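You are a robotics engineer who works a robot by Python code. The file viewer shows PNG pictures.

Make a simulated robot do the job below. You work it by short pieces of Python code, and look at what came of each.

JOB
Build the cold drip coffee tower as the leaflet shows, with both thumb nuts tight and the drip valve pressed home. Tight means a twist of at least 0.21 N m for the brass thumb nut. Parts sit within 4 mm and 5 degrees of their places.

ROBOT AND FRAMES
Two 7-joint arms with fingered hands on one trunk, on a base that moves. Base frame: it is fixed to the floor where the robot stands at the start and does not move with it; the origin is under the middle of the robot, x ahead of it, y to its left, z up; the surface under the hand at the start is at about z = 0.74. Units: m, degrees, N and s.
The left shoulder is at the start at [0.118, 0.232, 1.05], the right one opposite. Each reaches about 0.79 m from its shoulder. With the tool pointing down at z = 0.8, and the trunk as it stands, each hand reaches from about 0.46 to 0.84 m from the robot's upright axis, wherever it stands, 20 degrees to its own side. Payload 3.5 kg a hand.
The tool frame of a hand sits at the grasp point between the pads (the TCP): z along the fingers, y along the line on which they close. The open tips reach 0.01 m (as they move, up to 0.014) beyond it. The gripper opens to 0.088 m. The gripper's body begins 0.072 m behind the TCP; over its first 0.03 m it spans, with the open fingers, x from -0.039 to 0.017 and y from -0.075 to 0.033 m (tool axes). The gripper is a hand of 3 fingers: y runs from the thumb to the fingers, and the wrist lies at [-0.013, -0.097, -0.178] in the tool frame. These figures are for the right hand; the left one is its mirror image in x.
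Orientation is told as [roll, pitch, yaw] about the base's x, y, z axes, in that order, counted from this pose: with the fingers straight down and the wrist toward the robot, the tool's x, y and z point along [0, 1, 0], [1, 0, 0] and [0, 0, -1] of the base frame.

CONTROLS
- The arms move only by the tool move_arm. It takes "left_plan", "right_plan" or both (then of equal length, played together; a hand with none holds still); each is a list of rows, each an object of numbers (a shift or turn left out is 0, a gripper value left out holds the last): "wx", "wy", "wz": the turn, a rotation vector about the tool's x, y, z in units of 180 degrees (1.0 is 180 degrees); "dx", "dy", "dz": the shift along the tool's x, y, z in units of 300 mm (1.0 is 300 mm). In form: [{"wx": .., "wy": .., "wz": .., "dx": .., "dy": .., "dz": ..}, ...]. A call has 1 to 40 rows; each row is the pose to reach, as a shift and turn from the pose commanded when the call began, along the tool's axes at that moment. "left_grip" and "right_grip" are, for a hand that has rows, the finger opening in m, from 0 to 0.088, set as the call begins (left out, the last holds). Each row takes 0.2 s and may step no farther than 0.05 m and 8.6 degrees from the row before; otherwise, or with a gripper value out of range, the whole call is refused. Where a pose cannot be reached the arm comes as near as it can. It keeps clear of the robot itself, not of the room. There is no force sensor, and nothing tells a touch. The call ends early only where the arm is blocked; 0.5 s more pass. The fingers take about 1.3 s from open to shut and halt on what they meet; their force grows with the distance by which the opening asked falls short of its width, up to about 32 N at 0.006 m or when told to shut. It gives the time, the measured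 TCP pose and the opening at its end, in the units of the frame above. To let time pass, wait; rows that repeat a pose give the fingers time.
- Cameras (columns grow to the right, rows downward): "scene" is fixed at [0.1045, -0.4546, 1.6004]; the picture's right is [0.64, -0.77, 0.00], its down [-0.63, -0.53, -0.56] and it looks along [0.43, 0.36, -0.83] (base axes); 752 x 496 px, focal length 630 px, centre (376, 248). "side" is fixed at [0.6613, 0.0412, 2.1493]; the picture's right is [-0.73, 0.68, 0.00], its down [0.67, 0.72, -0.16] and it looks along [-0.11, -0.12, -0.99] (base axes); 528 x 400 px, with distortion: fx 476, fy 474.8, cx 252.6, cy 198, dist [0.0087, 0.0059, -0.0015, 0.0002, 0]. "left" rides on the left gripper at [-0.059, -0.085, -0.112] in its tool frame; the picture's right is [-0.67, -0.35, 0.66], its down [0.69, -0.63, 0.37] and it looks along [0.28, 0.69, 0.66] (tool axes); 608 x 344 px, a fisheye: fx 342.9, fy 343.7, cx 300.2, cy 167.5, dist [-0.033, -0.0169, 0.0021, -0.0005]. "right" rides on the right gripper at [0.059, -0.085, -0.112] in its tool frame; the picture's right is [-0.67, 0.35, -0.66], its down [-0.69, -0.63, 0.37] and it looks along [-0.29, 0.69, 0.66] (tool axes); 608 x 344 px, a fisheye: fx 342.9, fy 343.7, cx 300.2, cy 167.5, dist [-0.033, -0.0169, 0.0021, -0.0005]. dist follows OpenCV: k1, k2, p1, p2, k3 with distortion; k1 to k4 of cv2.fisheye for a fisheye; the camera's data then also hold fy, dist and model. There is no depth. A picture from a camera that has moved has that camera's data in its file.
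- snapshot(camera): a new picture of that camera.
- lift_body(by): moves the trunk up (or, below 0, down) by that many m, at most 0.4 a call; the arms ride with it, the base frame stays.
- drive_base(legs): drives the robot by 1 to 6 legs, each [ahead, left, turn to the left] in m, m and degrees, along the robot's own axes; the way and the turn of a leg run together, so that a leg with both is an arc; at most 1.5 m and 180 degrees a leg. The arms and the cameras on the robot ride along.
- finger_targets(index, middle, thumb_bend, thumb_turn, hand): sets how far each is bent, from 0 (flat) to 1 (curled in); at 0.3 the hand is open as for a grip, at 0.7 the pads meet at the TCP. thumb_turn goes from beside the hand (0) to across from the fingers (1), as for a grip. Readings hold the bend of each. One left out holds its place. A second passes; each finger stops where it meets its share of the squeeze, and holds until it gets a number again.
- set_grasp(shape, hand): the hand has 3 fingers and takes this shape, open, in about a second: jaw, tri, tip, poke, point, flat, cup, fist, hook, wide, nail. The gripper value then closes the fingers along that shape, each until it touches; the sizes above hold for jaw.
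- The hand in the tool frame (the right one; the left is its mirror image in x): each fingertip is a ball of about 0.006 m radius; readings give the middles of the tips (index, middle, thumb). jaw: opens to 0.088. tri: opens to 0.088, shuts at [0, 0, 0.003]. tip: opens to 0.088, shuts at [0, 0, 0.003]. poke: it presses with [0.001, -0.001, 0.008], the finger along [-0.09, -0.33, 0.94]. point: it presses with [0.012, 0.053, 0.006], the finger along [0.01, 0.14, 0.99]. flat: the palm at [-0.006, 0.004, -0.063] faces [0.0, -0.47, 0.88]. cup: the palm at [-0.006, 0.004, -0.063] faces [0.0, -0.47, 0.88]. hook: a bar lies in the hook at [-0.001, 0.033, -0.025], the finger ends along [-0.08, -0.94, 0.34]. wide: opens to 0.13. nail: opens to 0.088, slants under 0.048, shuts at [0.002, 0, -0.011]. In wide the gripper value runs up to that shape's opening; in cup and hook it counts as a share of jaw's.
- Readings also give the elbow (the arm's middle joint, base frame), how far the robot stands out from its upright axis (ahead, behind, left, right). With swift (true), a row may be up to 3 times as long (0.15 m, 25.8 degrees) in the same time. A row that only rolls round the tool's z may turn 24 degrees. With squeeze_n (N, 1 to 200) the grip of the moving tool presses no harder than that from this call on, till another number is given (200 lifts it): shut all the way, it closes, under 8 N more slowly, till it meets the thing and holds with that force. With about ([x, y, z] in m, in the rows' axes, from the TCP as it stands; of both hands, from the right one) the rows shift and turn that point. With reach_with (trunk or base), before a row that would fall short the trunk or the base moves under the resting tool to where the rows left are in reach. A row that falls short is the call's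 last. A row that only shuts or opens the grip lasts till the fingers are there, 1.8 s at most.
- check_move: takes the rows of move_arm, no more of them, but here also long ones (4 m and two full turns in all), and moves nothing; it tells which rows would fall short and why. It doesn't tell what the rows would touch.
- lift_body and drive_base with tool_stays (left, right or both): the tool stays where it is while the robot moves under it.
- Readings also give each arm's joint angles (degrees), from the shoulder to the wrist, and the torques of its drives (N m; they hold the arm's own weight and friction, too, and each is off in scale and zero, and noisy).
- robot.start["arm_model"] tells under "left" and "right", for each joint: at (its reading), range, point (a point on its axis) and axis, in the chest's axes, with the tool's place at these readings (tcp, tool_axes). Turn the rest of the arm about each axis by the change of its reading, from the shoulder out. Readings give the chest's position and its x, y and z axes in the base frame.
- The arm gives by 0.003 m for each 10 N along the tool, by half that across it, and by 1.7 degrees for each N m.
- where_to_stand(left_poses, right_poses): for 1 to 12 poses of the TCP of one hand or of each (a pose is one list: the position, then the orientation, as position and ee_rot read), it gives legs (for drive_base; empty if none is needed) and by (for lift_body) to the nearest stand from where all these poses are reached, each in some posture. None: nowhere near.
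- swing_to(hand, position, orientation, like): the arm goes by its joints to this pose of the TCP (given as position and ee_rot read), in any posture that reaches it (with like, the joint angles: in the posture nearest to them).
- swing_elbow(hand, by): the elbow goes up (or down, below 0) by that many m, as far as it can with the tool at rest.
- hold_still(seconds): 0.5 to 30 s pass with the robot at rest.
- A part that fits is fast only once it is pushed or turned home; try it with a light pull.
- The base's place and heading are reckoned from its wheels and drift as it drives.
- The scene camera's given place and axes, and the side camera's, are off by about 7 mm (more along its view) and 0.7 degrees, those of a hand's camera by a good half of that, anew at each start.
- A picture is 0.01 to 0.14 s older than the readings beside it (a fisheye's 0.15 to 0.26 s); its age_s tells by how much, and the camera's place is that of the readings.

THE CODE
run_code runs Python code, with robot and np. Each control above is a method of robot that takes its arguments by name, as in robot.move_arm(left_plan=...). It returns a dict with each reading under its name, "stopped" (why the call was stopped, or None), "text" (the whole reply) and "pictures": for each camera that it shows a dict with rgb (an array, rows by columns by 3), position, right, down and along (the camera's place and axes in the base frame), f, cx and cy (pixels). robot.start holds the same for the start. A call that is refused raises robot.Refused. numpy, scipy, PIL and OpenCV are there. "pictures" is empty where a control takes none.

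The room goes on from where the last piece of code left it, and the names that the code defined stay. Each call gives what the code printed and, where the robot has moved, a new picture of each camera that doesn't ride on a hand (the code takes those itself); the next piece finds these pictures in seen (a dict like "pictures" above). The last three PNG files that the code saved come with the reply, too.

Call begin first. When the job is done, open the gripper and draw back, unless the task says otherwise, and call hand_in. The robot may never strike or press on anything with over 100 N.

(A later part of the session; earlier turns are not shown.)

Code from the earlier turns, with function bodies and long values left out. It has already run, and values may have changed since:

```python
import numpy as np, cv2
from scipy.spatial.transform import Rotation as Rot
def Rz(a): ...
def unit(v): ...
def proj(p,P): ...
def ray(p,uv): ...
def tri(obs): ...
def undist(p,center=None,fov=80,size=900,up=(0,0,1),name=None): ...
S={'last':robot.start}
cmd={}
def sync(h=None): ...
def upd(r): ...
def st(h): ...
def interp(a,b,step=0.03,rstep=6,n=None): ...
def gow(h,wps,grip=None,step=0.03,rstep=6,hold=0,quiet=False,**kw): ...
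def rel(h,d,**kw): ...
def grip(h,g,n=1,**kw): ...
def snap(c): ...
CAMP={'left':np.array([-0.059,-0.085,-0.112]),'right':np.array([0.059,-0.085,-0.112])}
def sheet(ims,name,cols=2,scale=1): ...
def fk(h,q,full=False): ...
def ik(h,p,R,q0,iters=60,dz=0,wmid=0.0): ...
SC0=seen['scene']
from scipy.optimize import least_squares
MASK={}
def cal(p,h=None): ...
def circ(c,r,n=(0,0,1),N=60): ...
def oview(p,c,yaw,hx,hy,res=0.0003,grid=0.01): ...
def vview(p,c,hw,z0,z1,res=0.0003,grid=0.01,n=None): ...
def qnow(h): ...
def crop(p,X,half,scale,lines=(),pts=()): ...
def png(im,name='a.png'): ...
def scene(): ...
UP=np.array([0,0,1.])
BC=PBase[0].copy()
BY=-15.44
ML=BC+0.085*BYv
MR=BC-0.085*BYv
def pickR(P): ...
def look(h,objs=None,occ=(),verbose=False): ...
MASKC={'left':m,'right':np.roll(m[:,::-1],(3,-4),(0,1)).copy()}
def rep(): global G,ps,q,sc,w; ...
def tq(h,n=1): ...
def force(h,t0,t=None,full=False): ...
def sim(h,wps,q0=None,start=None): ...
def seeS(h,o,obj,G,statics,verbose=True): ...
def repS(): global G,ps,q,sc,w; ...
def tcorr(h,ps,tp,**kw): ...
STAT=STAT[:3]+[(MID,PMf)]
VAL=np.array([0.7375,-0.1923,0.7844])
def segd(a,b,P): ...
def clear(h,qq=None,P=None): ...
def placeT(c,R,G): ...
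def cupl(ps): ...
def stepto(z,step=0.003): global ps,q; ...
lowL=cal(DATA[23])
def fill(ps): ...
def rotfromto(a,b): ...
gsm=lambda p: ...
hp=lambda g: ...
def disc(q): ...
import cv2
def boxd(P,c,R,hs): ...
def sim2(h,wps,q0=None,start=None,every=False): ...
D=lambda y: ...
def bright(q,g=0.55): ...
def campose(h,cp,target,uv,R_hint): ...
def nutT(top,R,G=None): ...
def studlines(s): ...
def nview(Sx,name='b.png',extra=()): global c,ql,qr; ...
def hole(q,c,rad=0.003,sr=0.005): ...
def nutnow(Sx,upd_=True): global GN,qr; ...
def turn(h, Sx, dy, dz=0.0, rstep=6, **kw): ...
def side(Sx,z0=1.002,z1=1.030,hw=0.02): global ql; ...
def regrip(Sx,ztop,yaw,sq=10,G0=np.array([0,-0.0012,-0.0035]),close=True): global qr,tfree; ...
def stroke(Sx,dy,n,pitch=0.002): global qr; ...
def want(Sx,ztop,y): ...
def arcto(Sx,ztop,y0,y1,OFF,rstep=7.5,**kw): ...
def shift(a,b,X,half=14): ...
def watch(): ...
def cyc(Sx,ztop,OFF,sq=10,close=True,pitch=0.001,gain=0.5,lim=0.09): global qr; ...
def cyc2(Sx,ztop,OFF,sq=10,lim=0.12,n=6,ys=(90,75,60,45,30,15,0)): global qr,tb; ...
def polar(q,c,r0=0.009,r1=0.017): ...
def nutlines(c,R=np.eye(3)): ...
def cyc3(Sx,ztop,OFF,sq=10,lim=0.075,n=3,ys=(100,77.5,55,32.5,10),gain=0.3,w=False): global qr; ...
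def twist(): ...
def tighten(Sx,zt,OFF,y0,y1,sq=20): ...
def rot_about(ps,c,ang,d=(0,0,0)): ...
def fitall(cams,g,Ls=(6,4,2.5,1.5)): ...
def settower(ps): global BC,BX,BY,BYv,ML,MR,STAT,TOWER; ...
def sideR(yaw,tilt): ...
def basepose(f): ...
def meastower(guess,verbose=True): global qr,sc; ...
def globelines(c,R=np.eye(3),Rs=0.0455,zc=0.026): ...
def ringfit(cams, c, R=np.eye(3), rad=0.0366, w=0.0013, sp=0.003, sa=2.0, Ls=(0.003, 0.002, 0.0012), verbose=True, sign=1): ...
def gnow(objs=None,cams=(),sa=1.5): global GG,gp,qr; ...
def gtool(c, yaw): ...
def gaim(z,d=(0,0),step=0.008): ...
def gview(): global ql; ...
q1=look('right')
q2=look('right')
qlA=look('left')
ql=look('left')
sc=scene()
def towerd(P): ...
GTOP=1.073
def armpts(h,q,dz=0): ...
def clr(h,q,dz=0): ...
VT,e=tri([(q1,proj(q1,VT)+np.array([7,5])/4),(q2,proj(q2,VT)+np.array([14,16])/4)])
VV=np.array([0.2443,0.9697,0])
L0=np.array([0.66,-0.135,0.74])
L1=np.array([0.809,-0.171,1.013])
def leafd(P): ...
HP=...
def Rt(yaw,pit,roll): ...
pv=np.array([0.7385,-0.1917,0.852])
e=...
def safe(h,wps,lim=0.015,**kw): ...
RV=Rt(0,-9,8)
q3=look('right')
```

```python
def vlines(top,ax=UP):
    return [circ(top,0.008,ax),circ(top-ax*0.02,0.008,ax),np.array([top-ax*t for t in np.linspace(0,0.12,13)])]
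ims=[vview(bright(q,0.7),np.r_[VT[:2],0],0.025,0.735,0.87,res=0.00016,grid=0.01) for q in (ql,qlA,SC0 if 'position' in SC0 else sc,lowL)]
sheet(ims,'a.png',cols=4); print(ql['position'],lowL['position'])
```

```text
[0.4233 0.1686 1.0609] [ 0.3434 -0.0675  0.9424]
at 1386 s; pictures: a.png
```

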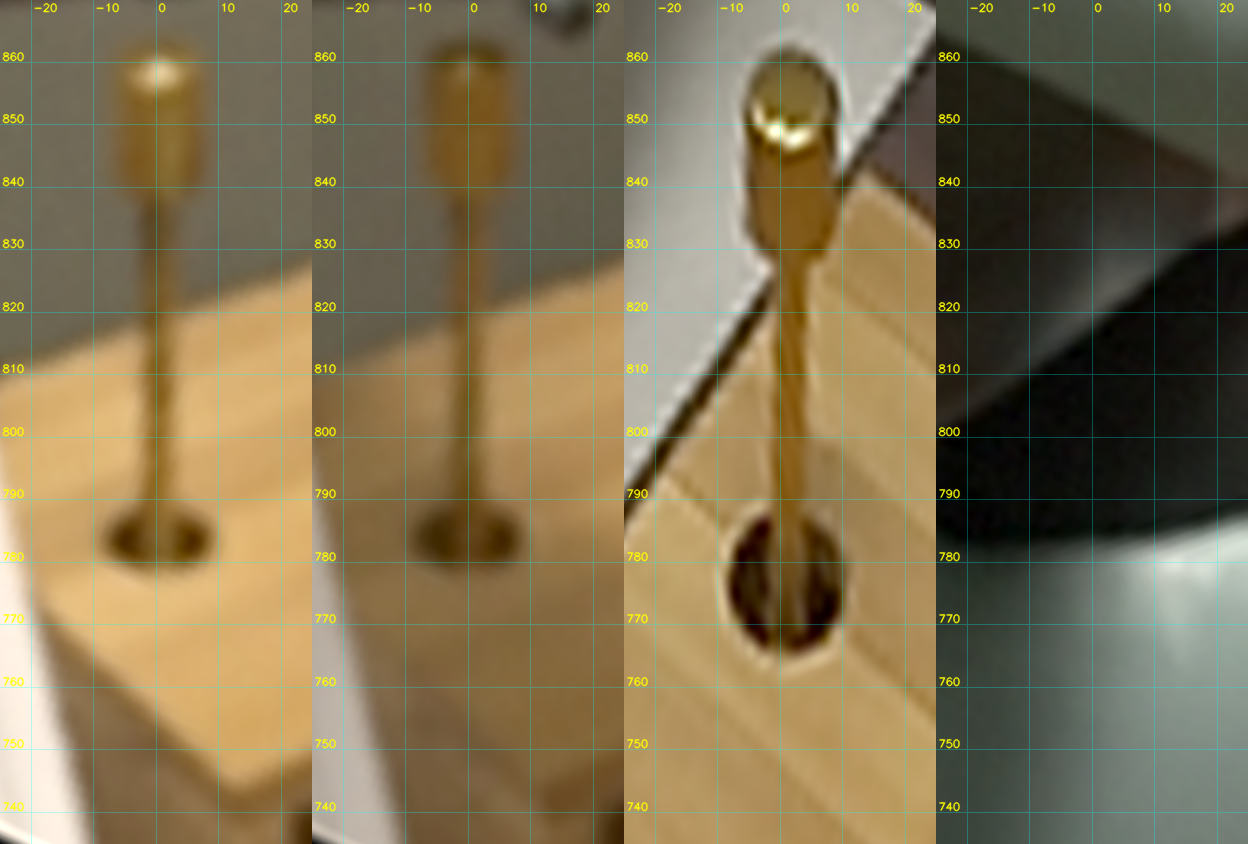

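```python
KN=np.array([0.7381,-0.1918,0.8505]); tpV=KN-RV@np.array([0,0,0.003])
safe('right',[(cmd['right'][0]+tpV-RV[:,2]*0.012-q3['P'],RV)],grip=0.034,step=0.012,quiet=True)
q=look('right'); safe('right',[(cmd['right'][0]+tpV-q['P'],RV)],step=0.005,quiet=True)
q=look('right'); print((q['P']-tpV)*1000)
if np.linalg.norm(q['P']-tpV)>0.0008:
    rel('right',(tpV-q['P'])*0.8,quiet=True); q=look('right'); print((q['P']-tpV)*1000)
qo=q
grip('right',0.0,squeeze_n=8)
qg=look('right'); print(qg['tips']); ql=look('left',STAT)
def vlines(top,ax=UP):
    return [circ(top,0.007,ax),circ(top-ax*0.02,0.007,ax),np.array([top-ax*t for t in np.linspace(0,0.12,13)])]
sheet([crop(bright(qo,0.7),VT-UP*0.025,80,4,lines=vlines(VT)),crop(bright(qg,0.7),VT-UP*0.025,80,4,lines=vlines(VT)),vview(bright(ql,0.7),np.r_[VT[:2],0],0.03,0.77,0.88,res=0.00017,grid=0.01)],'a.png',cols=3)
```

```text
sim clr 0.036 now {'fore': 0.035, 'hand': 0.112, 'cam': 0.113, 'up': 0.087}
   sim clr 0.025 now {'fore': 0.026, 'hand': 0.113, 'cam': 0.115, 'up': 0.076}
[-0.0609 -1.0066 -0.7757]
[ 0.2037 -0.6542  0.3225]
right t 1392.4 pos [ 0.7384 -0.1921  0.8534] rpy [7.9, -9.1, 0.1] gap 0.0068 err mm [ 1.8  1.6 -0.7] deg [-0.1 -0.1  0.1]
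   q [76.5, 34.9, -75.6, 44.3, 72.7, -35.1, 50.5] tq [16.46, 4.36, 4.04, 1.01, -0.13, 0.19, -0.04] bend [0.67, 0.68, 0.65, 1.0] elbow [0.3515, -0.316, 1.0936]
[[ 0.0068  0.009   0.0032]
 [-0.0066  0.0071  0.0039]
 [ 0.0005 -0.0126  0.0026]]
at 1393 s; pictures: scene, side, a.png
```

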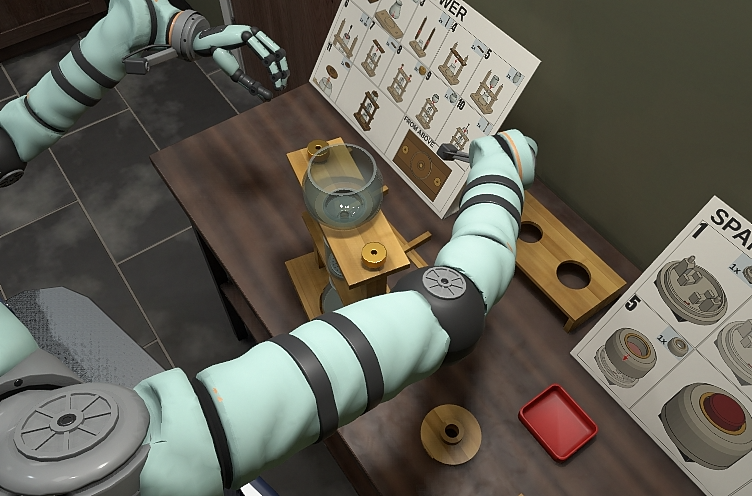

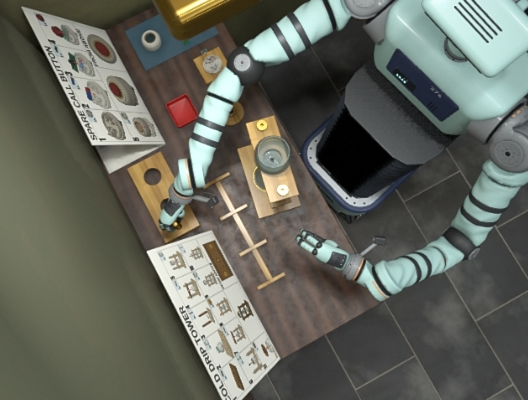

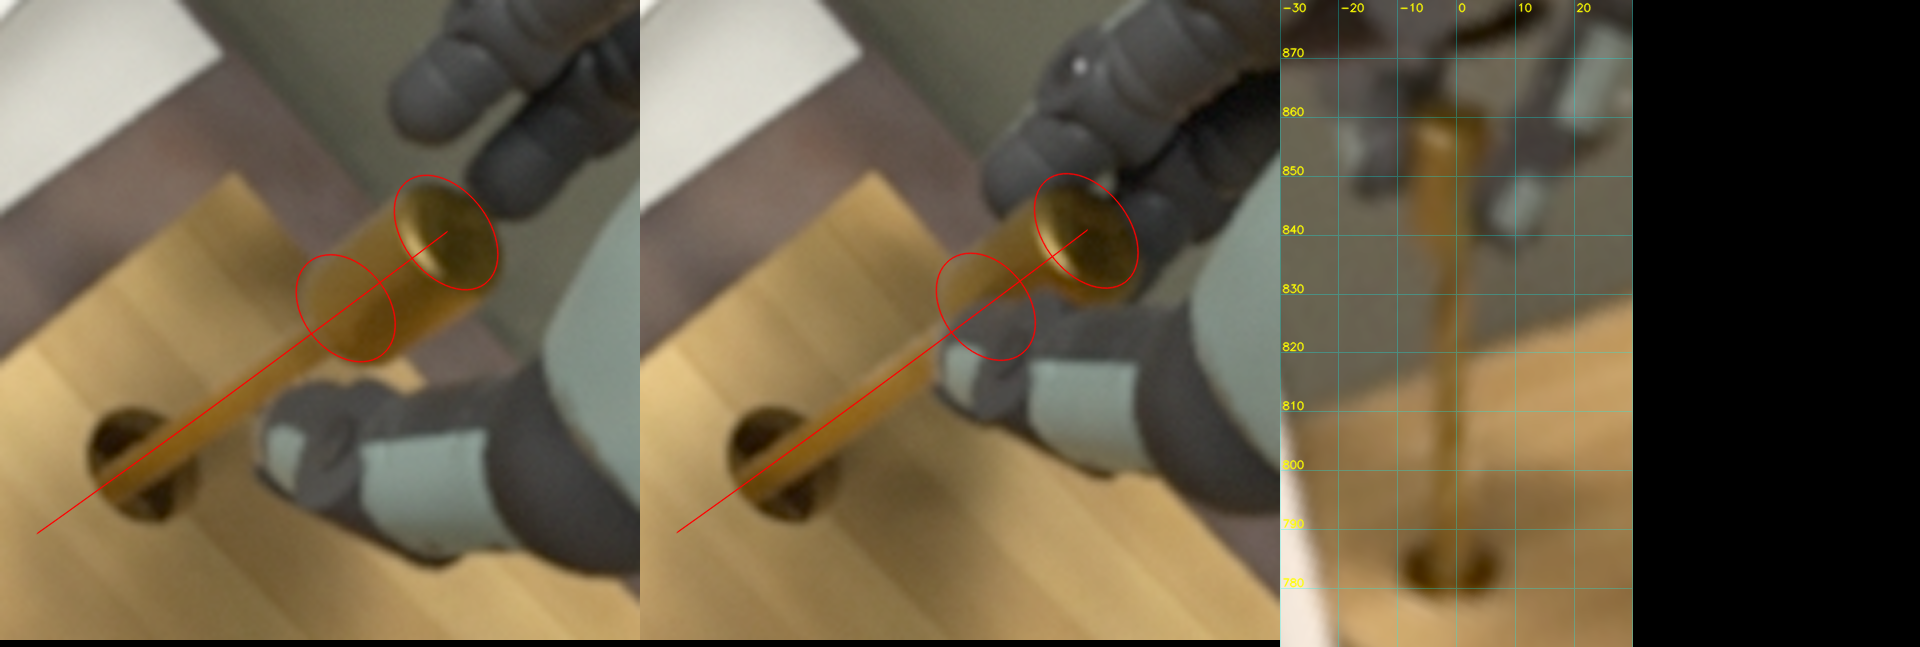

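```python
t0=tq('right',2)
safe('right',[(cmd['right'][0]+UP*0.015,RV)],step=0.004,quiet=True); print(force('right',t0,tq('right',2)))
safe('right',[(cmd['right'][0]+UP*0.055,RV)],step=0.006)
qh=look('right'); ql=look('left',STAT); sc=scene()
top=VT+qh['P']-qg['P']
sheet([crop(bright(qh,0.7),top-UP*0.04,100,4,lines=vlines(top)),vview(bright(ql,0.7),np.r_[VT[:2],0],0.035,0.78,0.94,res=0.0002,grid=0.01)],'a.png',cols=2)
```

```text
sim clr 0.035 now {'fore': 0.035, 'hand': 0.111, 'cam': 0.113, 'up': 0.086}
[-0.9  0.   0. ]
right t 1399.0 pos [ 0.7352 -0.1918  0.9238] rpy [7.9, -9.1, 0.1] gap 0.0 err mm [-1.4  1.9 -0.3] deg [-0.1 -0.1  0.1]
   q [80.8, 41.7, -73.3, 55.0, 74.7, -44.8, 56.1] tq [16.59, 3.94, 4.54, 0.79, -0.12, 0.2, -0.04] bend [0.7, 0.72, 0.7, 1.0] elbow [0.35, -0.3413, 1.1295]
   sim clr 0.044 now {'fore': 0.071, 'hand': 0.111, 'cam': 0.113, 'up': 0.115}
at 1400 s; pictures: scene, side, a.png
```

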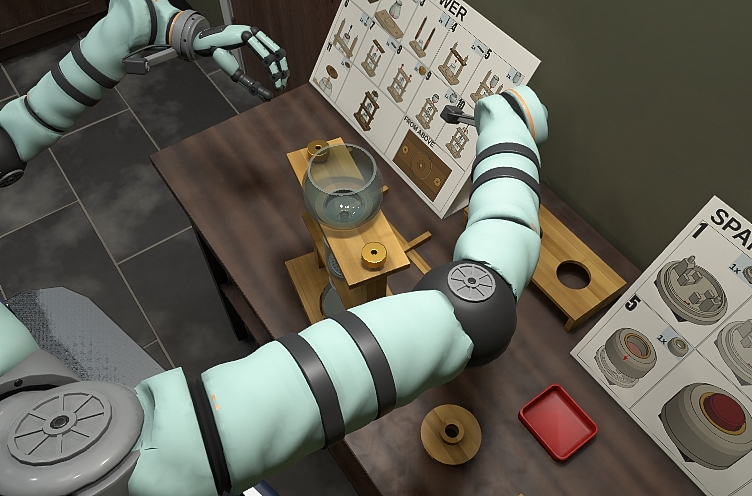

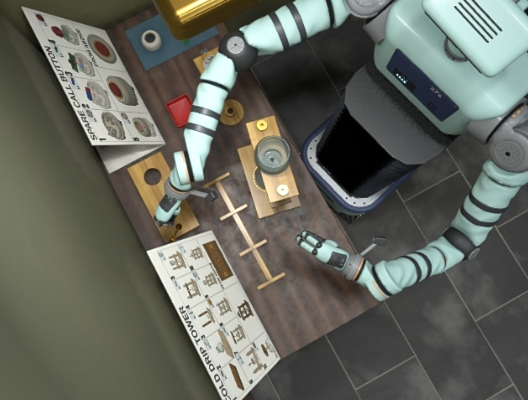

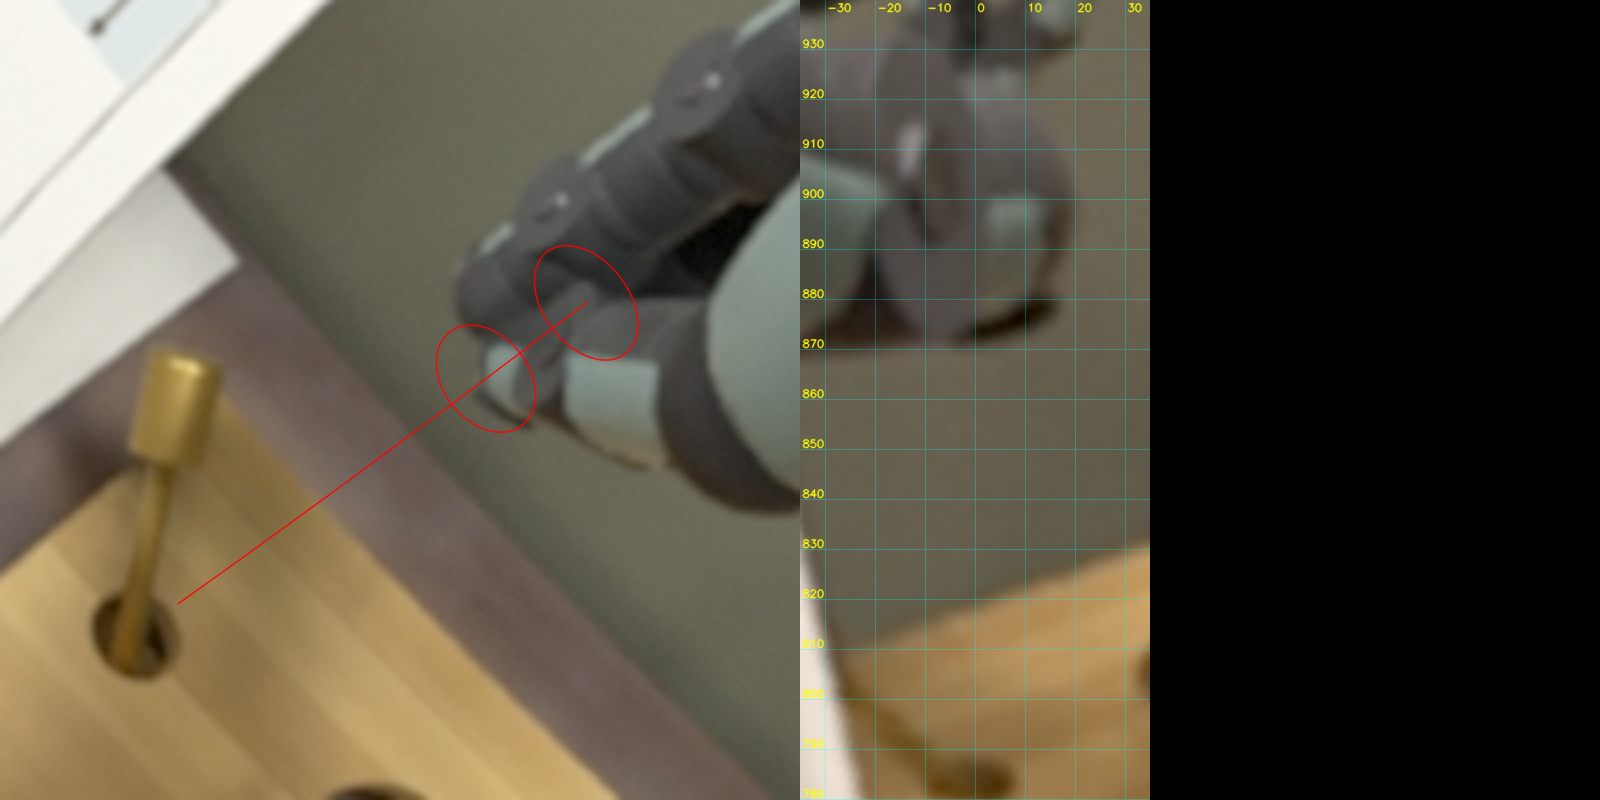

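```python
V1=qh
grip('right',0.04,quiet=True)
safe('right',[([0.70,-0.22,0.94],Rt(0,-9,8)),([0.66,-0.24,0.90],Rt(15,-25,0))],step=0.02)
V2=look('right'); sc=scene(); sd=cal(snap('side'),'side')
sheet([cv2.resize(bright(V1,0.7)['rgb'],None,fx=2,fy=2,interpolation=cv2.INTER_CUBIC),cv2.resize(bright(V2,0.7)['rgb'],None,fx=2,fy=2,interpolation=cv2.INTER_CUBIC)],'a.png',cols=1)
sheet([crop(bright(sd,0.7),VAL+UP*0.02,30,10),crop(bright(sc,0.7),VAL+UP*0.02,50,6),crop(bright(ql,0.7),VAL+UP*0.02,50,6)],'b.png',cols=3)
```

```text
right t 1403.9 pos [ 0.6609 -0.2368  0.8975] rpy [0.2, -24.9, 15.0] gap 0.038 err mm [ 0.9  3.2 -2.5] deg [0.1 0.1 0.1]
   q [61.8, 60.6, -66.6, 87.6, 31.2, -30.8, 72.1] tq [13.65, 5.74, 5.48, 1.69, -0.19, 0.03, -0.07] bend [0.51, 0.52, 0.53, 1.0] elbow [0.2729, -0.4446, 1.0957]
   sim clr 0.045 now {'fore': 0.041, 'hand': 0.051, 'cam': 0.042, 'up': 0.205}
at 1404 s; pictures: scene, side, a.png, b.png
```

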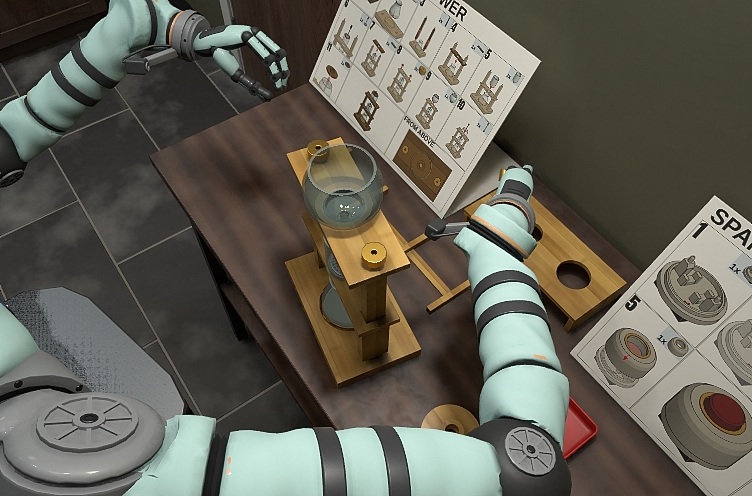

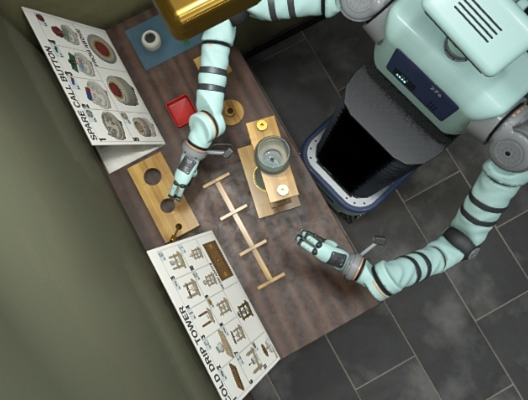

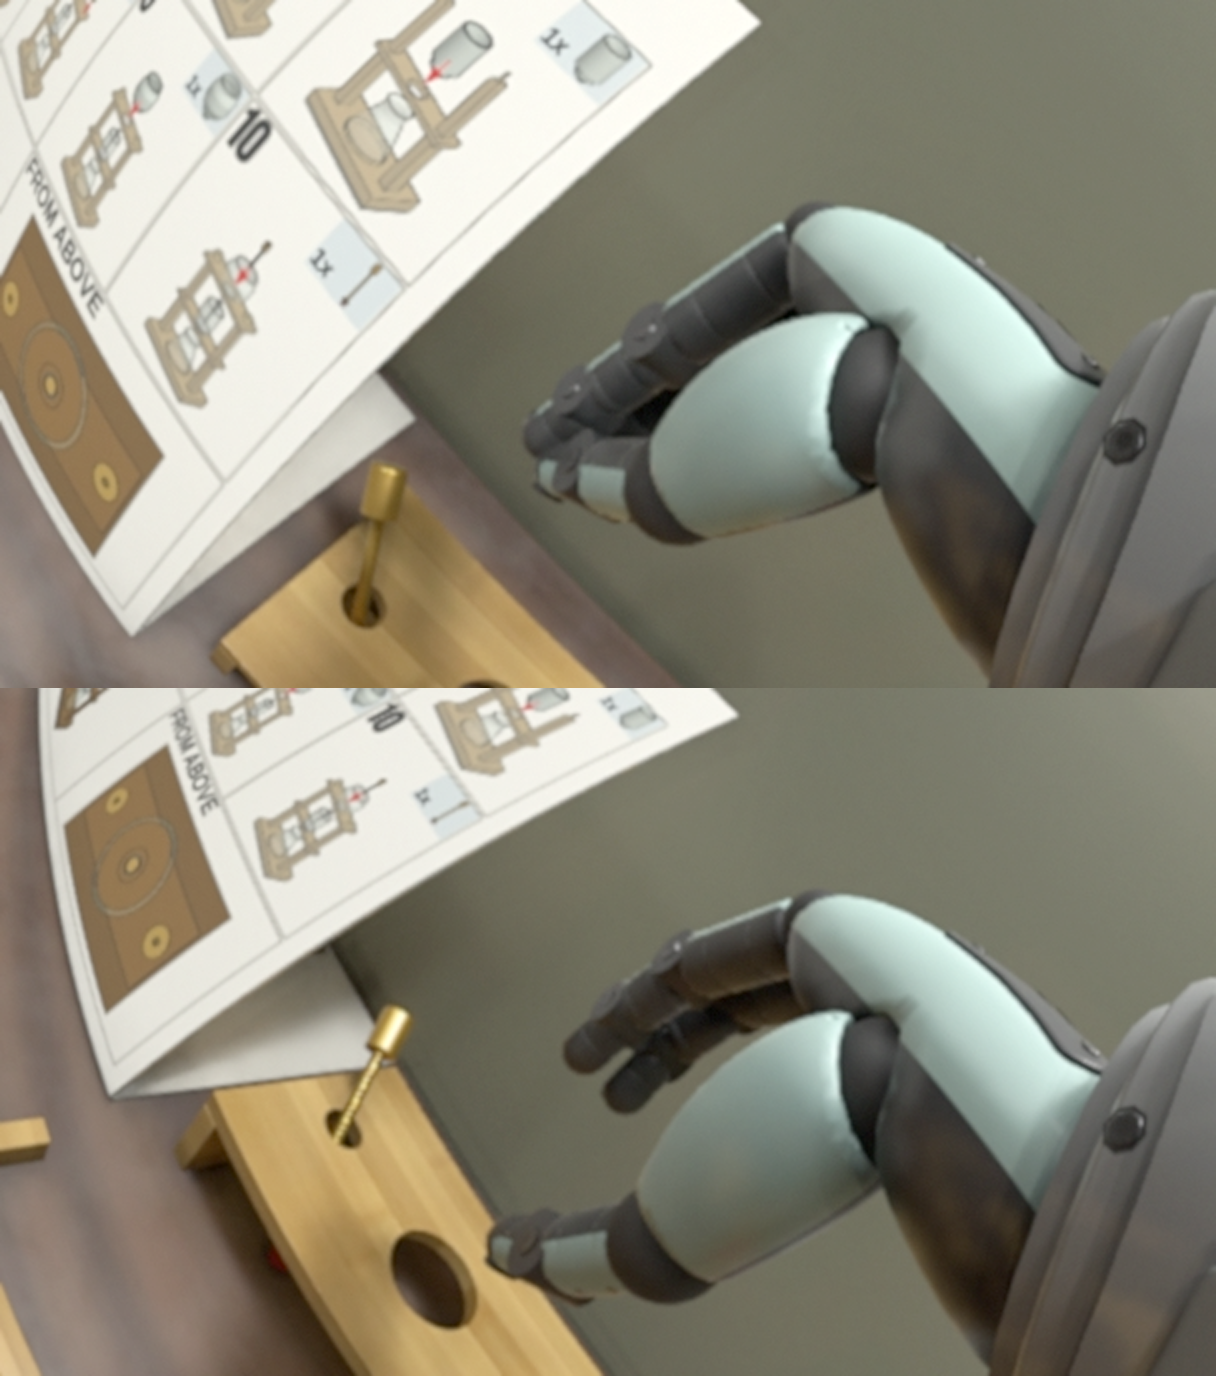

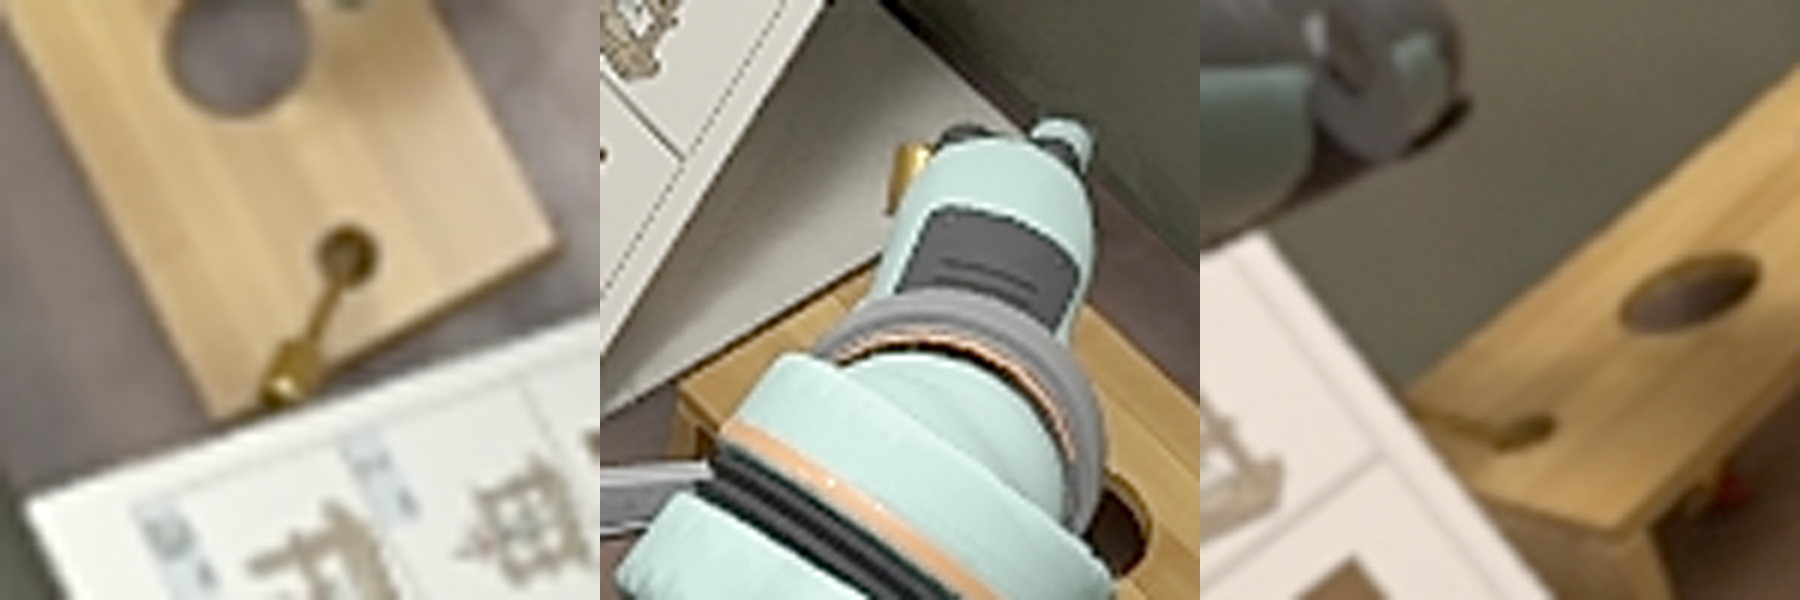

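```python
A,e=tri([(V1,np.array([194,235.])),(V2,np.array([199,162.5]))]); print(A,e)
B_,e=tri([(V1,np.array([188.5,257.5])),(V2,np.array([191.5,181.]))]); print(B_,e)
def lsq_axis(obs):
    # obs: (cam, uv1, uv2) image lines of the stem -> 3D line
    N=[];d=[]
    for q,a,b in obs:
        n=unit(np.cross(ray(q,np.array(a,float)),ray(q,np.array(b,float)))); N.append(n); d.append(n@q['position'])
    N=np.array(N); ax=np.linalg.svd(N)[2][-1]; ax*=np.sign(ax[2]); p=np.linalg.lstsq(np.vstack([N,UP]),np.r_[d,0.7844],rcond=None)[0]
    return p,ax
u0=proj(sd,VAL+UP*0.02).astype(int)-30; ul=proj(ql,VAL+UP*0.02).astype(int)-50
p_,ax=lsq_axis([(V1,(188,262),(181,306)),(V2,(190,184),(168.5,226)),(sd,u0+np.array([28.2,38])-0.5,u0+np.array([34.5,27])-0.5)]); print(p_,ax,np.degrees(np.arccos(ax[2])),np.degrees(np.arctan2(ax[1],ax[0])))
top=p_+ax*((A-p_)@ax); print(top,(A-p_)@ax)
sheet([crop(bright(q,0.7),top-ax*0.055,h,s,lines=vlines(top,ax)) for q,h,s in ((V1,70,5),(V2,87,4),(sd,29,12),(ql,58,6))],'a.png',cols=2)
```

```text
[ 0.7739 -0.1684  0.8173] [array([-0.7, -0.1]), array([0.6, 0.3])]
[ 0.7622 -0.1761  0.8066] [array([0.7, 0.1]), array([-0.6, -0.3])]
[ 0.7544 -0.186   0.7843] [-0.9482 -0.3096  0.0712] 85.91659329838899 -161.91600120747063
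[ 0.7749 -0.1793  0.7828] -0.021642211398437784
at 1404 s; pictures: a.png
```

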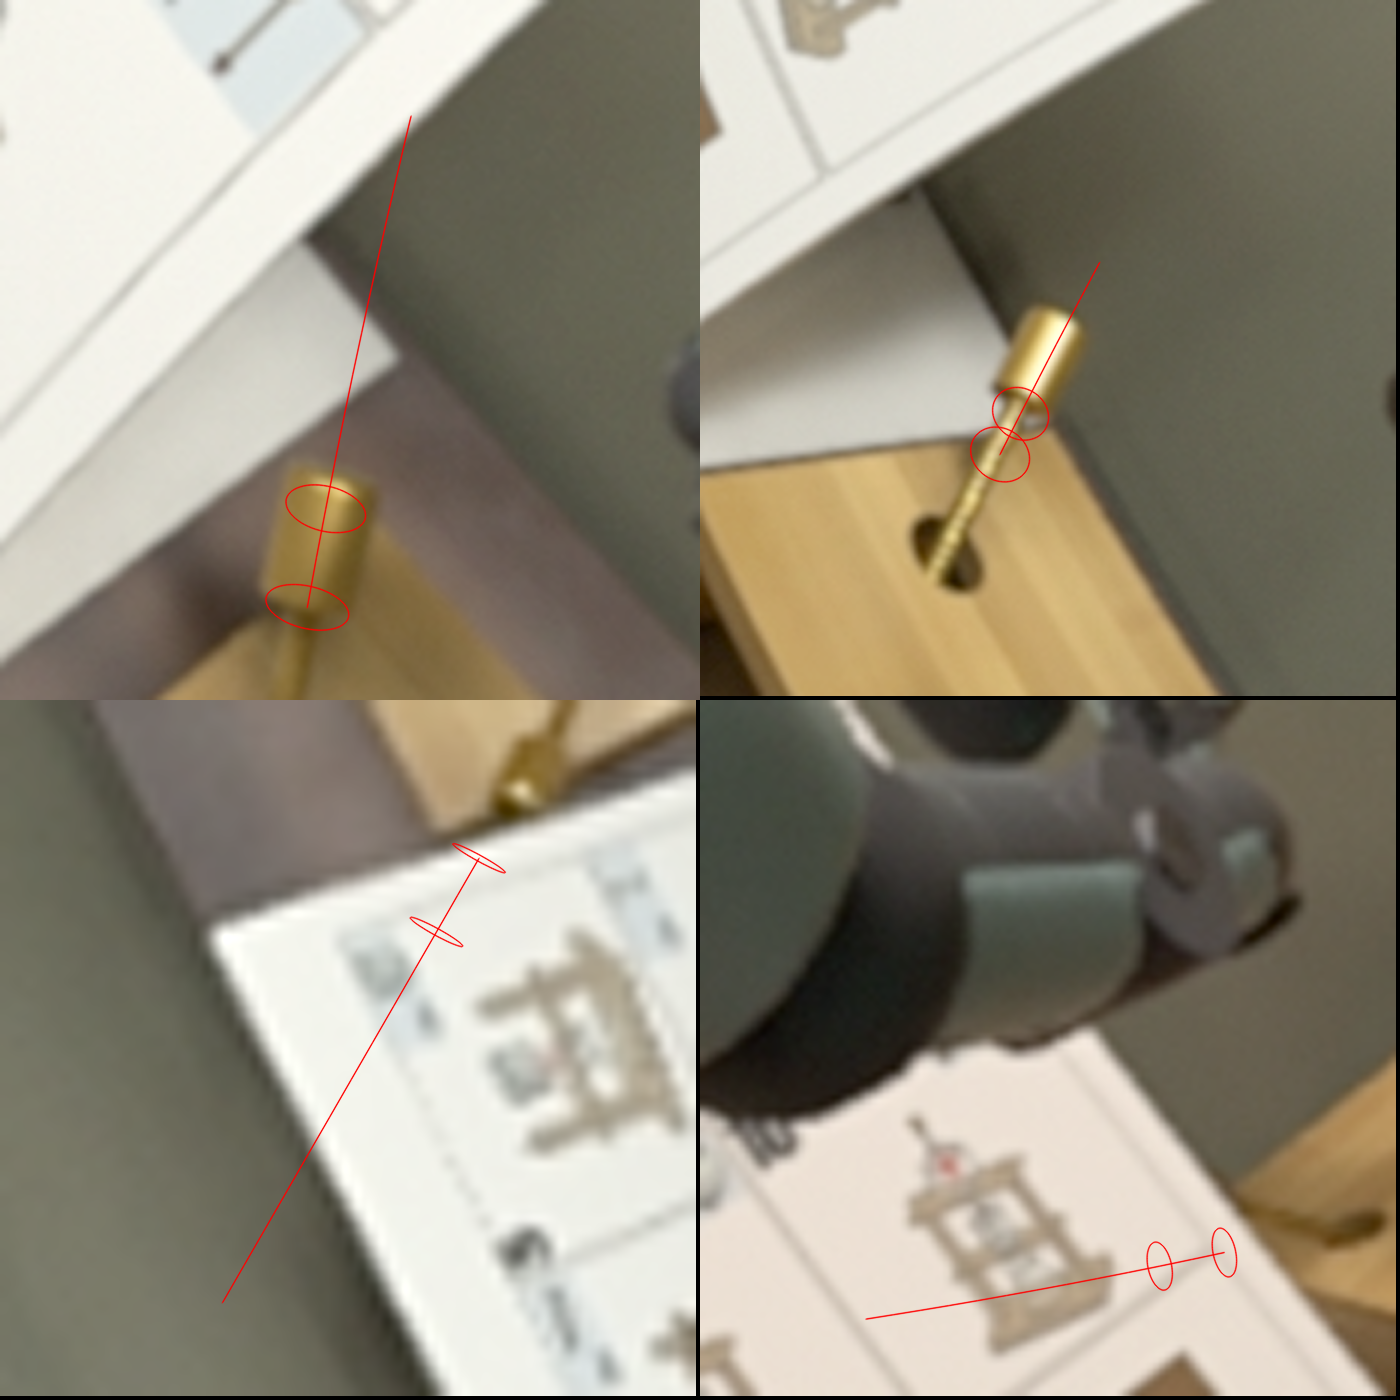

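```python
print(robot.start['chest position'],robot.start['chest axes'])
print({k:v for k,v in S['last'].items() if k not in ('pictures','text') and not k.startswith('left') and not k.startswith('right')})
qh=V2
T_=np.array([0.72,-0.205,0.76])
for cp in ([0.56,-0.30,0.82],[0.54,-0.33,0.82],[0.58,-0.28,0.81]):
    for hint in (Rt(20,-50,0),Rt(40,-50,0)):
        p,R=campose('right',np.array(cp),T_,(180,150),hint)
        print('camz',cp, 'z',R[:,2].round(2),end=' '); qe=sim2('right',[(p,R)]); print('      low',{n:round(P[:,2].min()-r,3) for n,P,r in armpts('right',qe)})
```

```text
[0.0582, -0.0001, 1.0386] [[0.9585, 0.0004, -0.2851], [0.0, 1.0, 0.0014], [0.2851, -0.0013, 0.9585]]
{'stopped': None, 't': 1404.4, 'trunk travel left (down, up)': [-0.238, 0.216], 'robot x, y, heading': [0.0005, -0.0039, 0.1], 'stands out': [0.702, 0.23, 0.424, 0.512], 'chest position': [0.011, 0.0004, 1.1609], 'chest axes': [[0.9918, 0.0001, -0.1278], [0.0, 1.0, 0.0004], [0.1278, -0.0004, 0.9918]]}
camz [0.56, -0.3, 0.82] z [ 0.52  0.34 -0.79] [ 0.707 -0.28   0.781] [  3. -38.  29.] q [ 62.  27. -74.   5.   4.  51.  50.] marg 3 e 0.0072 {'fore': 0.052, 'hand': 0.069, 'cam': 0.056, 'up': 0.048}
      low {'fore': np.float64(0.819), 'hand': np.float64(0.802), 'cam': np.float64(0.797), 'up': np.float64(0.952)}
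camz [0.56, -0.3, 0.82] z [ 0.54  0.3  -0.79] [ 0.708 -0.279  0.785] [ -2. -38.  33.] q [ 61.  30. -70.  13.   3.  46.  46.] marg 11 e 0.0028 {'fore': 0.056, 'hand': 0.068, 'cam': 0.056, 'up': 0.067}
      low {'fore': np.float64(0.82), 'hand': np.float64(0.803), 'cam': np.float64(0.793), 'up': np.float64(0.955)}
camz [0.54, -0.33, 0.82] z [ 0.52  0.4  -0.76] [ 0.687 -0.299  0.787] [  4. -40.  32.] q [ 58.  34. -70.  14.   1.  55.  46.] marg 12 e 0.0036 {'fore': 0.058, 'hand': 0.07, 'cam': 0.055, 'up': 0.09}
      low {'fore': np.float64(0.813), 'hand': np.float64(0.801), 'cam': np.float64(0.794), 'up': np.float64(0.951)}
camz [0.54, -0.33, 0.82] z [ 0.54  0.37 -0.76] [ 0.687 -0.298  0.79 ] [ -1. -41.  36.] q [ 59.  32. -68.  11.  -2.  57.  43.] marg 9 e 0.0009 {'fore': 0.058, 'hand': 0.07, 'cam': 0.055, 'up': 0.081}
      low {'fore': np.float64(0.815), 'hand': np.float64(0.803), 'cam': np.float64(0.792), 'up': np.float64(0.952)}
camz [0.58, -0.28, 0.81] z [ 0.54  0.31 -0.78] [ 0.728 -0.266  0.773] [  2. -38.  27.] q [ 62.  33. -75.  22.  17.  37.  45.] marg 20 e 0.0265 {'fore': 0.053, 'hand': 0.067, 'cam': 0.056, 'up': 0.067}
      low {'fore': np.float64(0.826), 'hand': np.float64(0.811), 'cam': np.float64(0.803), 'up': np.float64(0.961)}
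camz [0.58, -0.28, 0.81] z [ 0.56  0.28 -0.78] [ 0.729 -0.265  0.777] [ -3. -38.  31.] q [ 61.  33. -72.  24.  14.  35.  43.] marg 22 e 0.0220 {'fore': 0.053, 'hand': 0.067, 'cam': 0.056, 'up': 0.079}
      low {'fore': np.float64(0.828), 'hand': np.float64(0.812), 'cam': np.float64(0.8), 'up': np.float64(0.961)}
at 1404 s; pictures: none, as the robot has not moved
```

```python
safe('right',[([0.62,-0.30,0.95],Rt(15,-20,0)),([0.56,-0.36,0.98],Rt(15,-20,0))],step=0.025)
r=upd(robot.lift_body(by=-0.12,tool_stays='both')); print(r['chest position'],r['chest axes'],r['trunk travel left (down, up)'])
st('right'); st('left'); sync()
print(fk('right',qnow('right'),True)[2].round(3),clr('right',qnow('right')),clr('left',qnow('left')))
for cp in ([0.52,-0.33,0.83],[0.50,-0.35,0.83]):
    for uv in ((180,150),(150,250)):
      for hint in (Rt(30,-50,0),):
        p,R=campose('right',np.array(cp),T_,uv,hint)
        print('camz',cp, 'z',R[:,2].round(2),end=' '); qe=sim2('right',[(p,R)]); print('      low',{n:round(P[:,2].min()-r,3) for n,P,r in armpts('right',qe)})
```

```text
right t 1406.5 pos [ 0.56   -0.3589  0.9799] rpy [-0.2, -20.1, 14.9] gap 0.038 err mm [ 0.   1.1 -0.1] deg [-0.2 -0.1 -0.2]
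   q [70.7, 94.2, -78.8, 108.6, 54.7, -20.8, 57.4] tq [9.44, 5.52, 5.47, 0.26, -0.18, 0.09, 0.0] bend [0.51, 0.52, 0.53, 1.0] elbow [0.1645, -0.5162, 1.2123]
   sim clr 0.043 now {'fore': 0.159, 'hand': 0.134, 'cam': 0.081, 'up': 0.279}
[0.0603, -0.0006, 1.0329] [[0.9563, 0.0002, -0.2924], [0.0, 1.0, 0.0007], [0.2924, -0.0006, 0.9563]] [-0.118, 0.336]
right t 1408.9 pos [ 0.5603 -0.3586  0.979 ] rpy [-0.2, -20.1, 14.9] gap 0.038 err mm [ 0.3  1.4 -1. ] deg [-0.2 -0.1 -0.2]
   q [93.1, 112.6, -72.7, 118.7, 94.1, -35.6, 36.0] tq [6.01, 3.2, 5.11, -0.57, -0.26, 0.29, -0.02] bend [0.51, 0.52, 0.53, 1.0] elbow [0.1453, -0.5226, 1.1291]
left t 1408.9 pos [0.5166 0.0652 1.0299] rpy [-33.7, -42.5, -42.5] gap 0.0105 err mm [-1.  -0.3  2.3] deg [ 0.4  0.  -0. ]
   q [53.9, 41.7, -3.5, 117.8, 106.7, -64.5, 26.3] tq [12.21, 4.1, 2.29, 0.92, 0.19, 0.88, -0.05] bend [0.66, 0.66, 0.66, 1.0] elbow [0.3163, 0.3978, 0.8624]
[[ 0.095 -0.172  1.023]
 [ 0.119 -0.233  1.036]
 [ 0.119 -0.319  1.064]
 [ 0.146 -0.52   1.13 ]
 [ 0.24  -0.5    1.132]
 [ 0.411 -0.409  1.116]
 [ 0.456 -0.397  1.086]] {'fore': 0.159, 'hand': 0.133, 'cam': 0.082, 'up': 0.192} {'fore': 0.233, 'hand': 0.144, 'cam': 0.176, 'up': 0.353}
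camz [0.52, -0.33, 0.83] z [ 0.53  0.34 -0.77] [ 0.668 -0.306  0.796] [  1. -39.  32.] q [ 59.  77. -61.  86.  33.  13.  42.] marg 58 e 0.0002 {'fore': 0.133, 'hand': 0.13, 'cam': 0.07, 'up': 0.178}
      low {'fore': np.float64(0.824), 'hand': np.float64(0.81), 'cam': np.float64(0.801), 'up': np.float64(0.922)}
camz [0.52, -0.33, 0.83] z [ 0.62  0.54 -0.57] [ 0.667 -0.286  0.833] [  4. -55.  36.] q [ 49.  71. -46.  82.  21.  30.  40.] marg 62 e 0.0002 {'fore': 0.138, 'hand': 0.13, 'cam': 0.071, 'up': 0.182}
      low {'fore': np.float64(0.807), 'hand': np.float64(0.815), 'cam': np.float64(0.802), 'up': np.float64(0.881)}
camz [0.5, -0.35, 0.83] z [ 0.54  0.37 -0.76] [ 0.648 -0.321  0.8  ] [  1. -41.  33.] q [ 57.  81. -63.  89.  38.  20.  35.] marg 55 e 0.0002 {'fore': 0.14, 'hand': 0.132, 'cam': 0.074, 'up': 0.185}
      low {'fore': np.float64(0.823), 'hand': np.float64(0.811), 'cam': np.float64(0.802), 'up': np.float64(0.936)}
camz [0.5, -0.35, 0.83] z [ 0.62  0.56 -0.55] [ 0.646 -0.303  0.838] [  5. -57.  37.] q [ 59.  79. -67.  85.  41.  43.  22.] marg 59 e 0.0002 {'fore': 0.145, 'hand': 0.132, 'cam': 0.075, 'up': 0.182}
      low {'fore': np.float64(0.805), 'hand': np.float64(0.813), 'cam': np.float64(0.802), 'up': np.float64(0.929)}
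at 1409 s; pictures: scene, side
```

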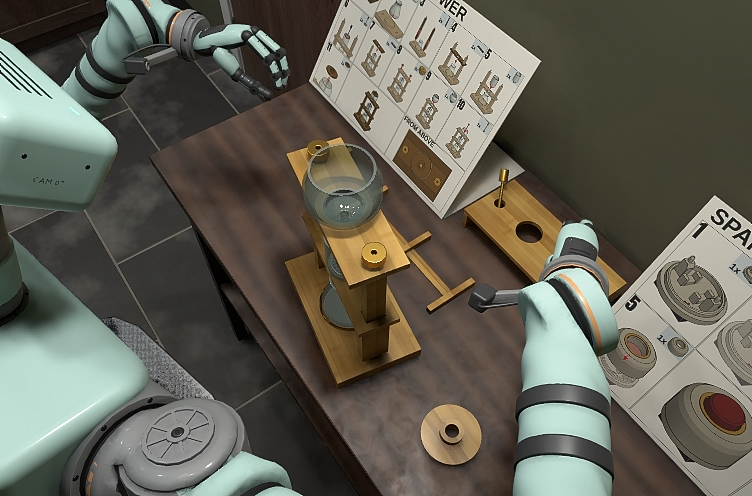

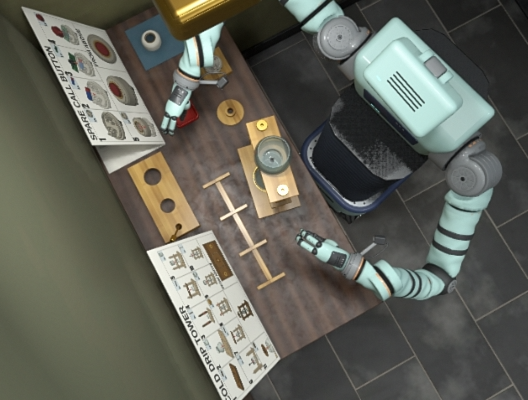

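```python
p,R=campose('right',np.array([0.52,-0.32,0.82]),T_,(150,240),Rt(30,-50,0)); print(p)
safe('right',[(p+np.array([-0.03,-0.02,0.06]),R),(p,R)],grip=0.02,step=0.02)
MASK['right']=MASKC['right']
V3=look('right')
png(undist(bright(V3,0.6),center=np.array([0.73,-0.195,0.775]),fov=36,size=1100),'a.png')
```

```text
[ 0.6692 -0.2836  0.826 ]
right t 1411.6 pos [ 0.6673 -0.2817  0.8252] rpy [2.7, -55.3, 34.1] gap 0.0212 err mm [-1.9  1.9 -0.8] deg [-0.1  0.5  0.2]
   q [39.5, 64.3, -29.1, 86.5, 2.7, 21.6, 53.8] tq [9.47, 8.37, 5.95, 2.65, 0.35, 0.15, 0.03] bend [0.61, 0.61, 0.61, 1.0] elbow [0.2372, -0.4847, 0.8975]
   sim clr 0.074 now {'fore': 0.144, 'hand': 0.149, 'cam': 0.09, 'up': 0.186}
at 1412 s; pictures: scene, side, a.png
```

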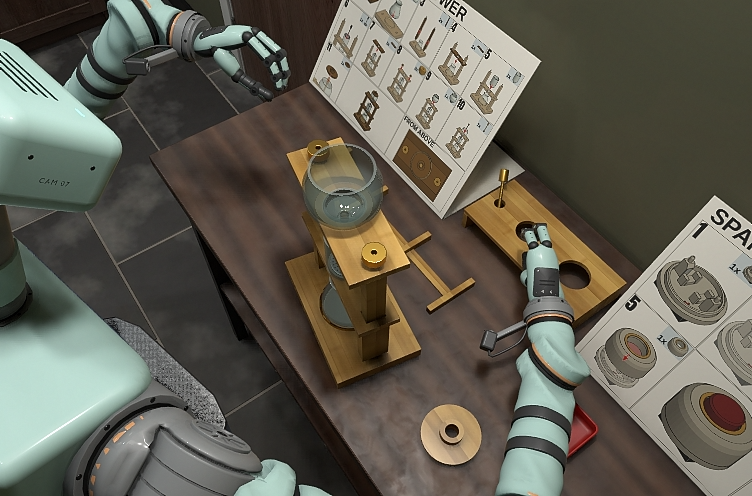

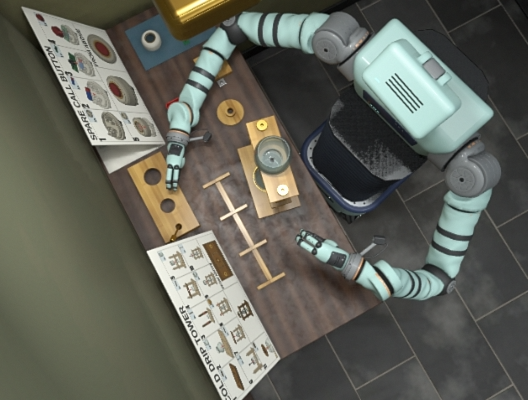

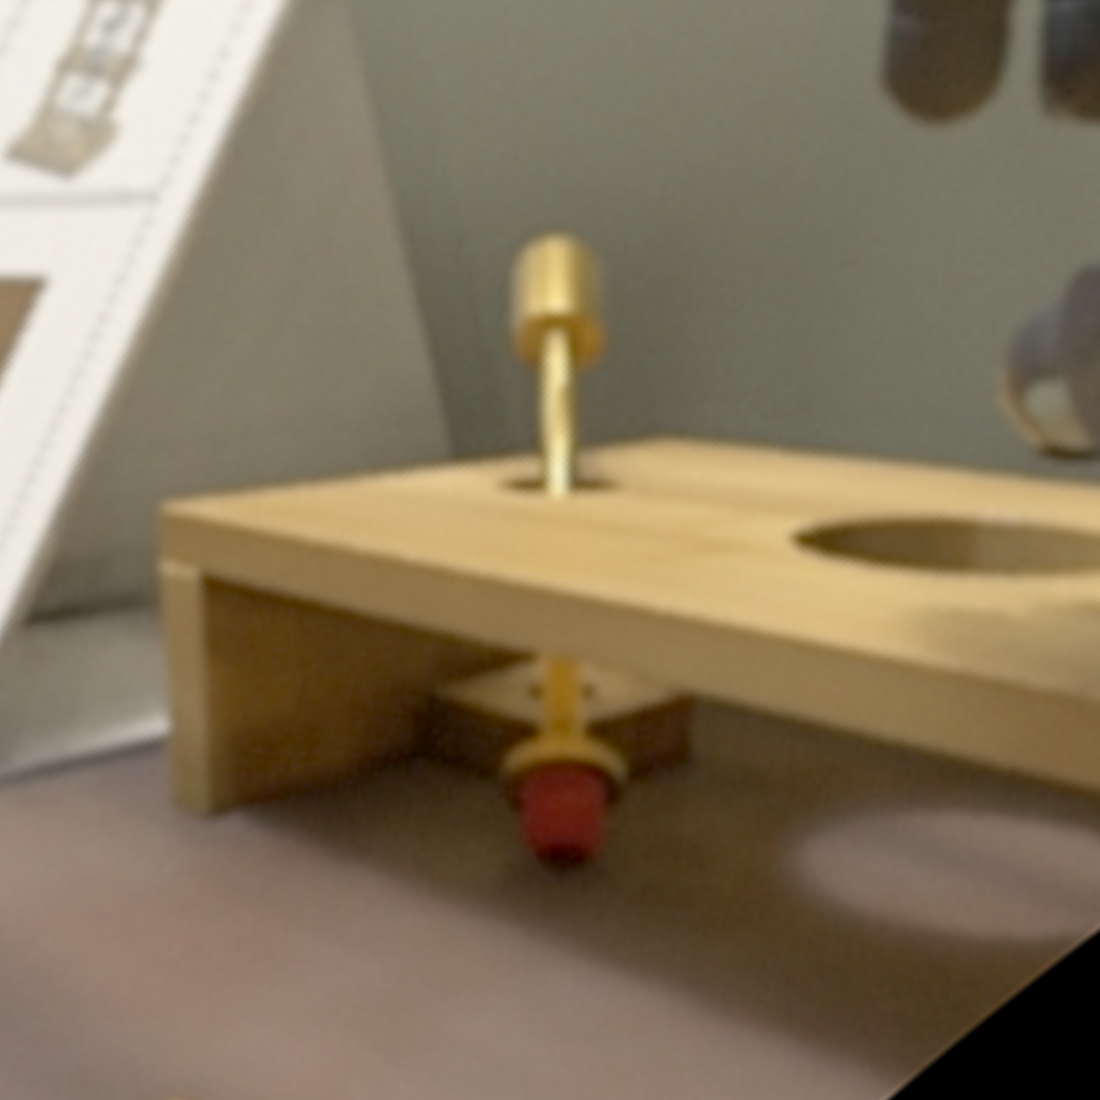

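```python
def upx(p,center,fov,size,xy):
    d=unit(np.array(center)-p['position']); r=unit(np.cross(d,UP)); dn=np.cross(d,r); t=np.tan(np.radians(fov/2))
    return proj(p,p['position']+d+r*t*(2*(xy[0]+.5)/size-1)+dn*t*(2*(xy[1]+.5)/size-1))
U3=lambda xy:upx(V3,[0.73,-0.195,0.775],36,1100,xy)
sc=scene()
obs=[(V1,0,(194,235.)),(V1,1,(188.5,257.5)),(V2,0,(199,162.5)),(V2,1,(191.5,181.)),(V3,1,U3((558,337))),(V3,2,U3((565,772))),(V3,3,U3((563,848)))]
def vax(x): return np.array([np.sin(x[3])*np.cos(x[4]),np.sin(x[3])*np.sin(x[4]),np.cos(x[3])])
def rf(x):
    a=vax(x); Ls=[0,0.02,x[5],x[6]]; o=[(proj(q,x[:3]-a*Ls[i])-np.array(uv)) for q,i,uv in obs]
    t=(x[2]-0.7804)/a[2]; hp=x[:3]-a*t
    tipz=x[2]-a[2]*x[6]-0.004*np.sin(x[3])
    return np.r_[np.concatenate(o),(hp[:2]-HOLE[:2])/0.002,(tipz-0.7395)/0.001,(x[6]-0.1205)/0.002]
HOLE=np.array([0.7377,-0.1920,0.7844])
x=least_squares(rf,np.r_[A,np.radians([49,33]),0.107,0.1205],x_scale=np.r_[[0.001]*3,0.02,0.02,0.001,0.001]).x
AX=vax(x); VTOP=x[:3]; print(VTOP,np.degrees(x[3:5]),x[5:],rf(x).round(1))
def vlines(top,ax=UP,Lf=0.1075):
    return [circ(top,0.007,ax),circ(top-ax*0.02,0.007,ax),np.array([top-ax*t for t in np.linspace(0,0.1205,13)]),circ(top-ax*Lf,0.0078,ax),circ(top-ax*0.1205,0.004,ax)]
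HL=[circ(HOLE,0.009)]
sheet([crop(bright(q,0.7),VTOP-AX*d,h,s,lines=vlines(VTOP,AX,x[5])+HL) for q,h,s,d in ((V1,58,6,0.03),(V2,87,4,0.06),(V3,70,5,0.06),(sc,35,10,0.04))],'a.png',cols=2)
sheet([oview(bright(q,0.7),HOLE,0,0.015,0.015,res=0.00006,grid=0.005) for q in (q2,q3,qo)],'b.png',cols=3)
```

```text
[ 0.7764 -0.1682  0.8165] [51.8441 31.3864] [0.1067 0.1188] [ 0.3 -2.1  0.4  0.8  1.3  0.  -1.6  1.5 -0.5 -0.8 -0.3 -0.2 -0.   0.7
 -0.3 -0.1  0.5 -0.9]
at 1412 s; pictures: a.png, b.png
```

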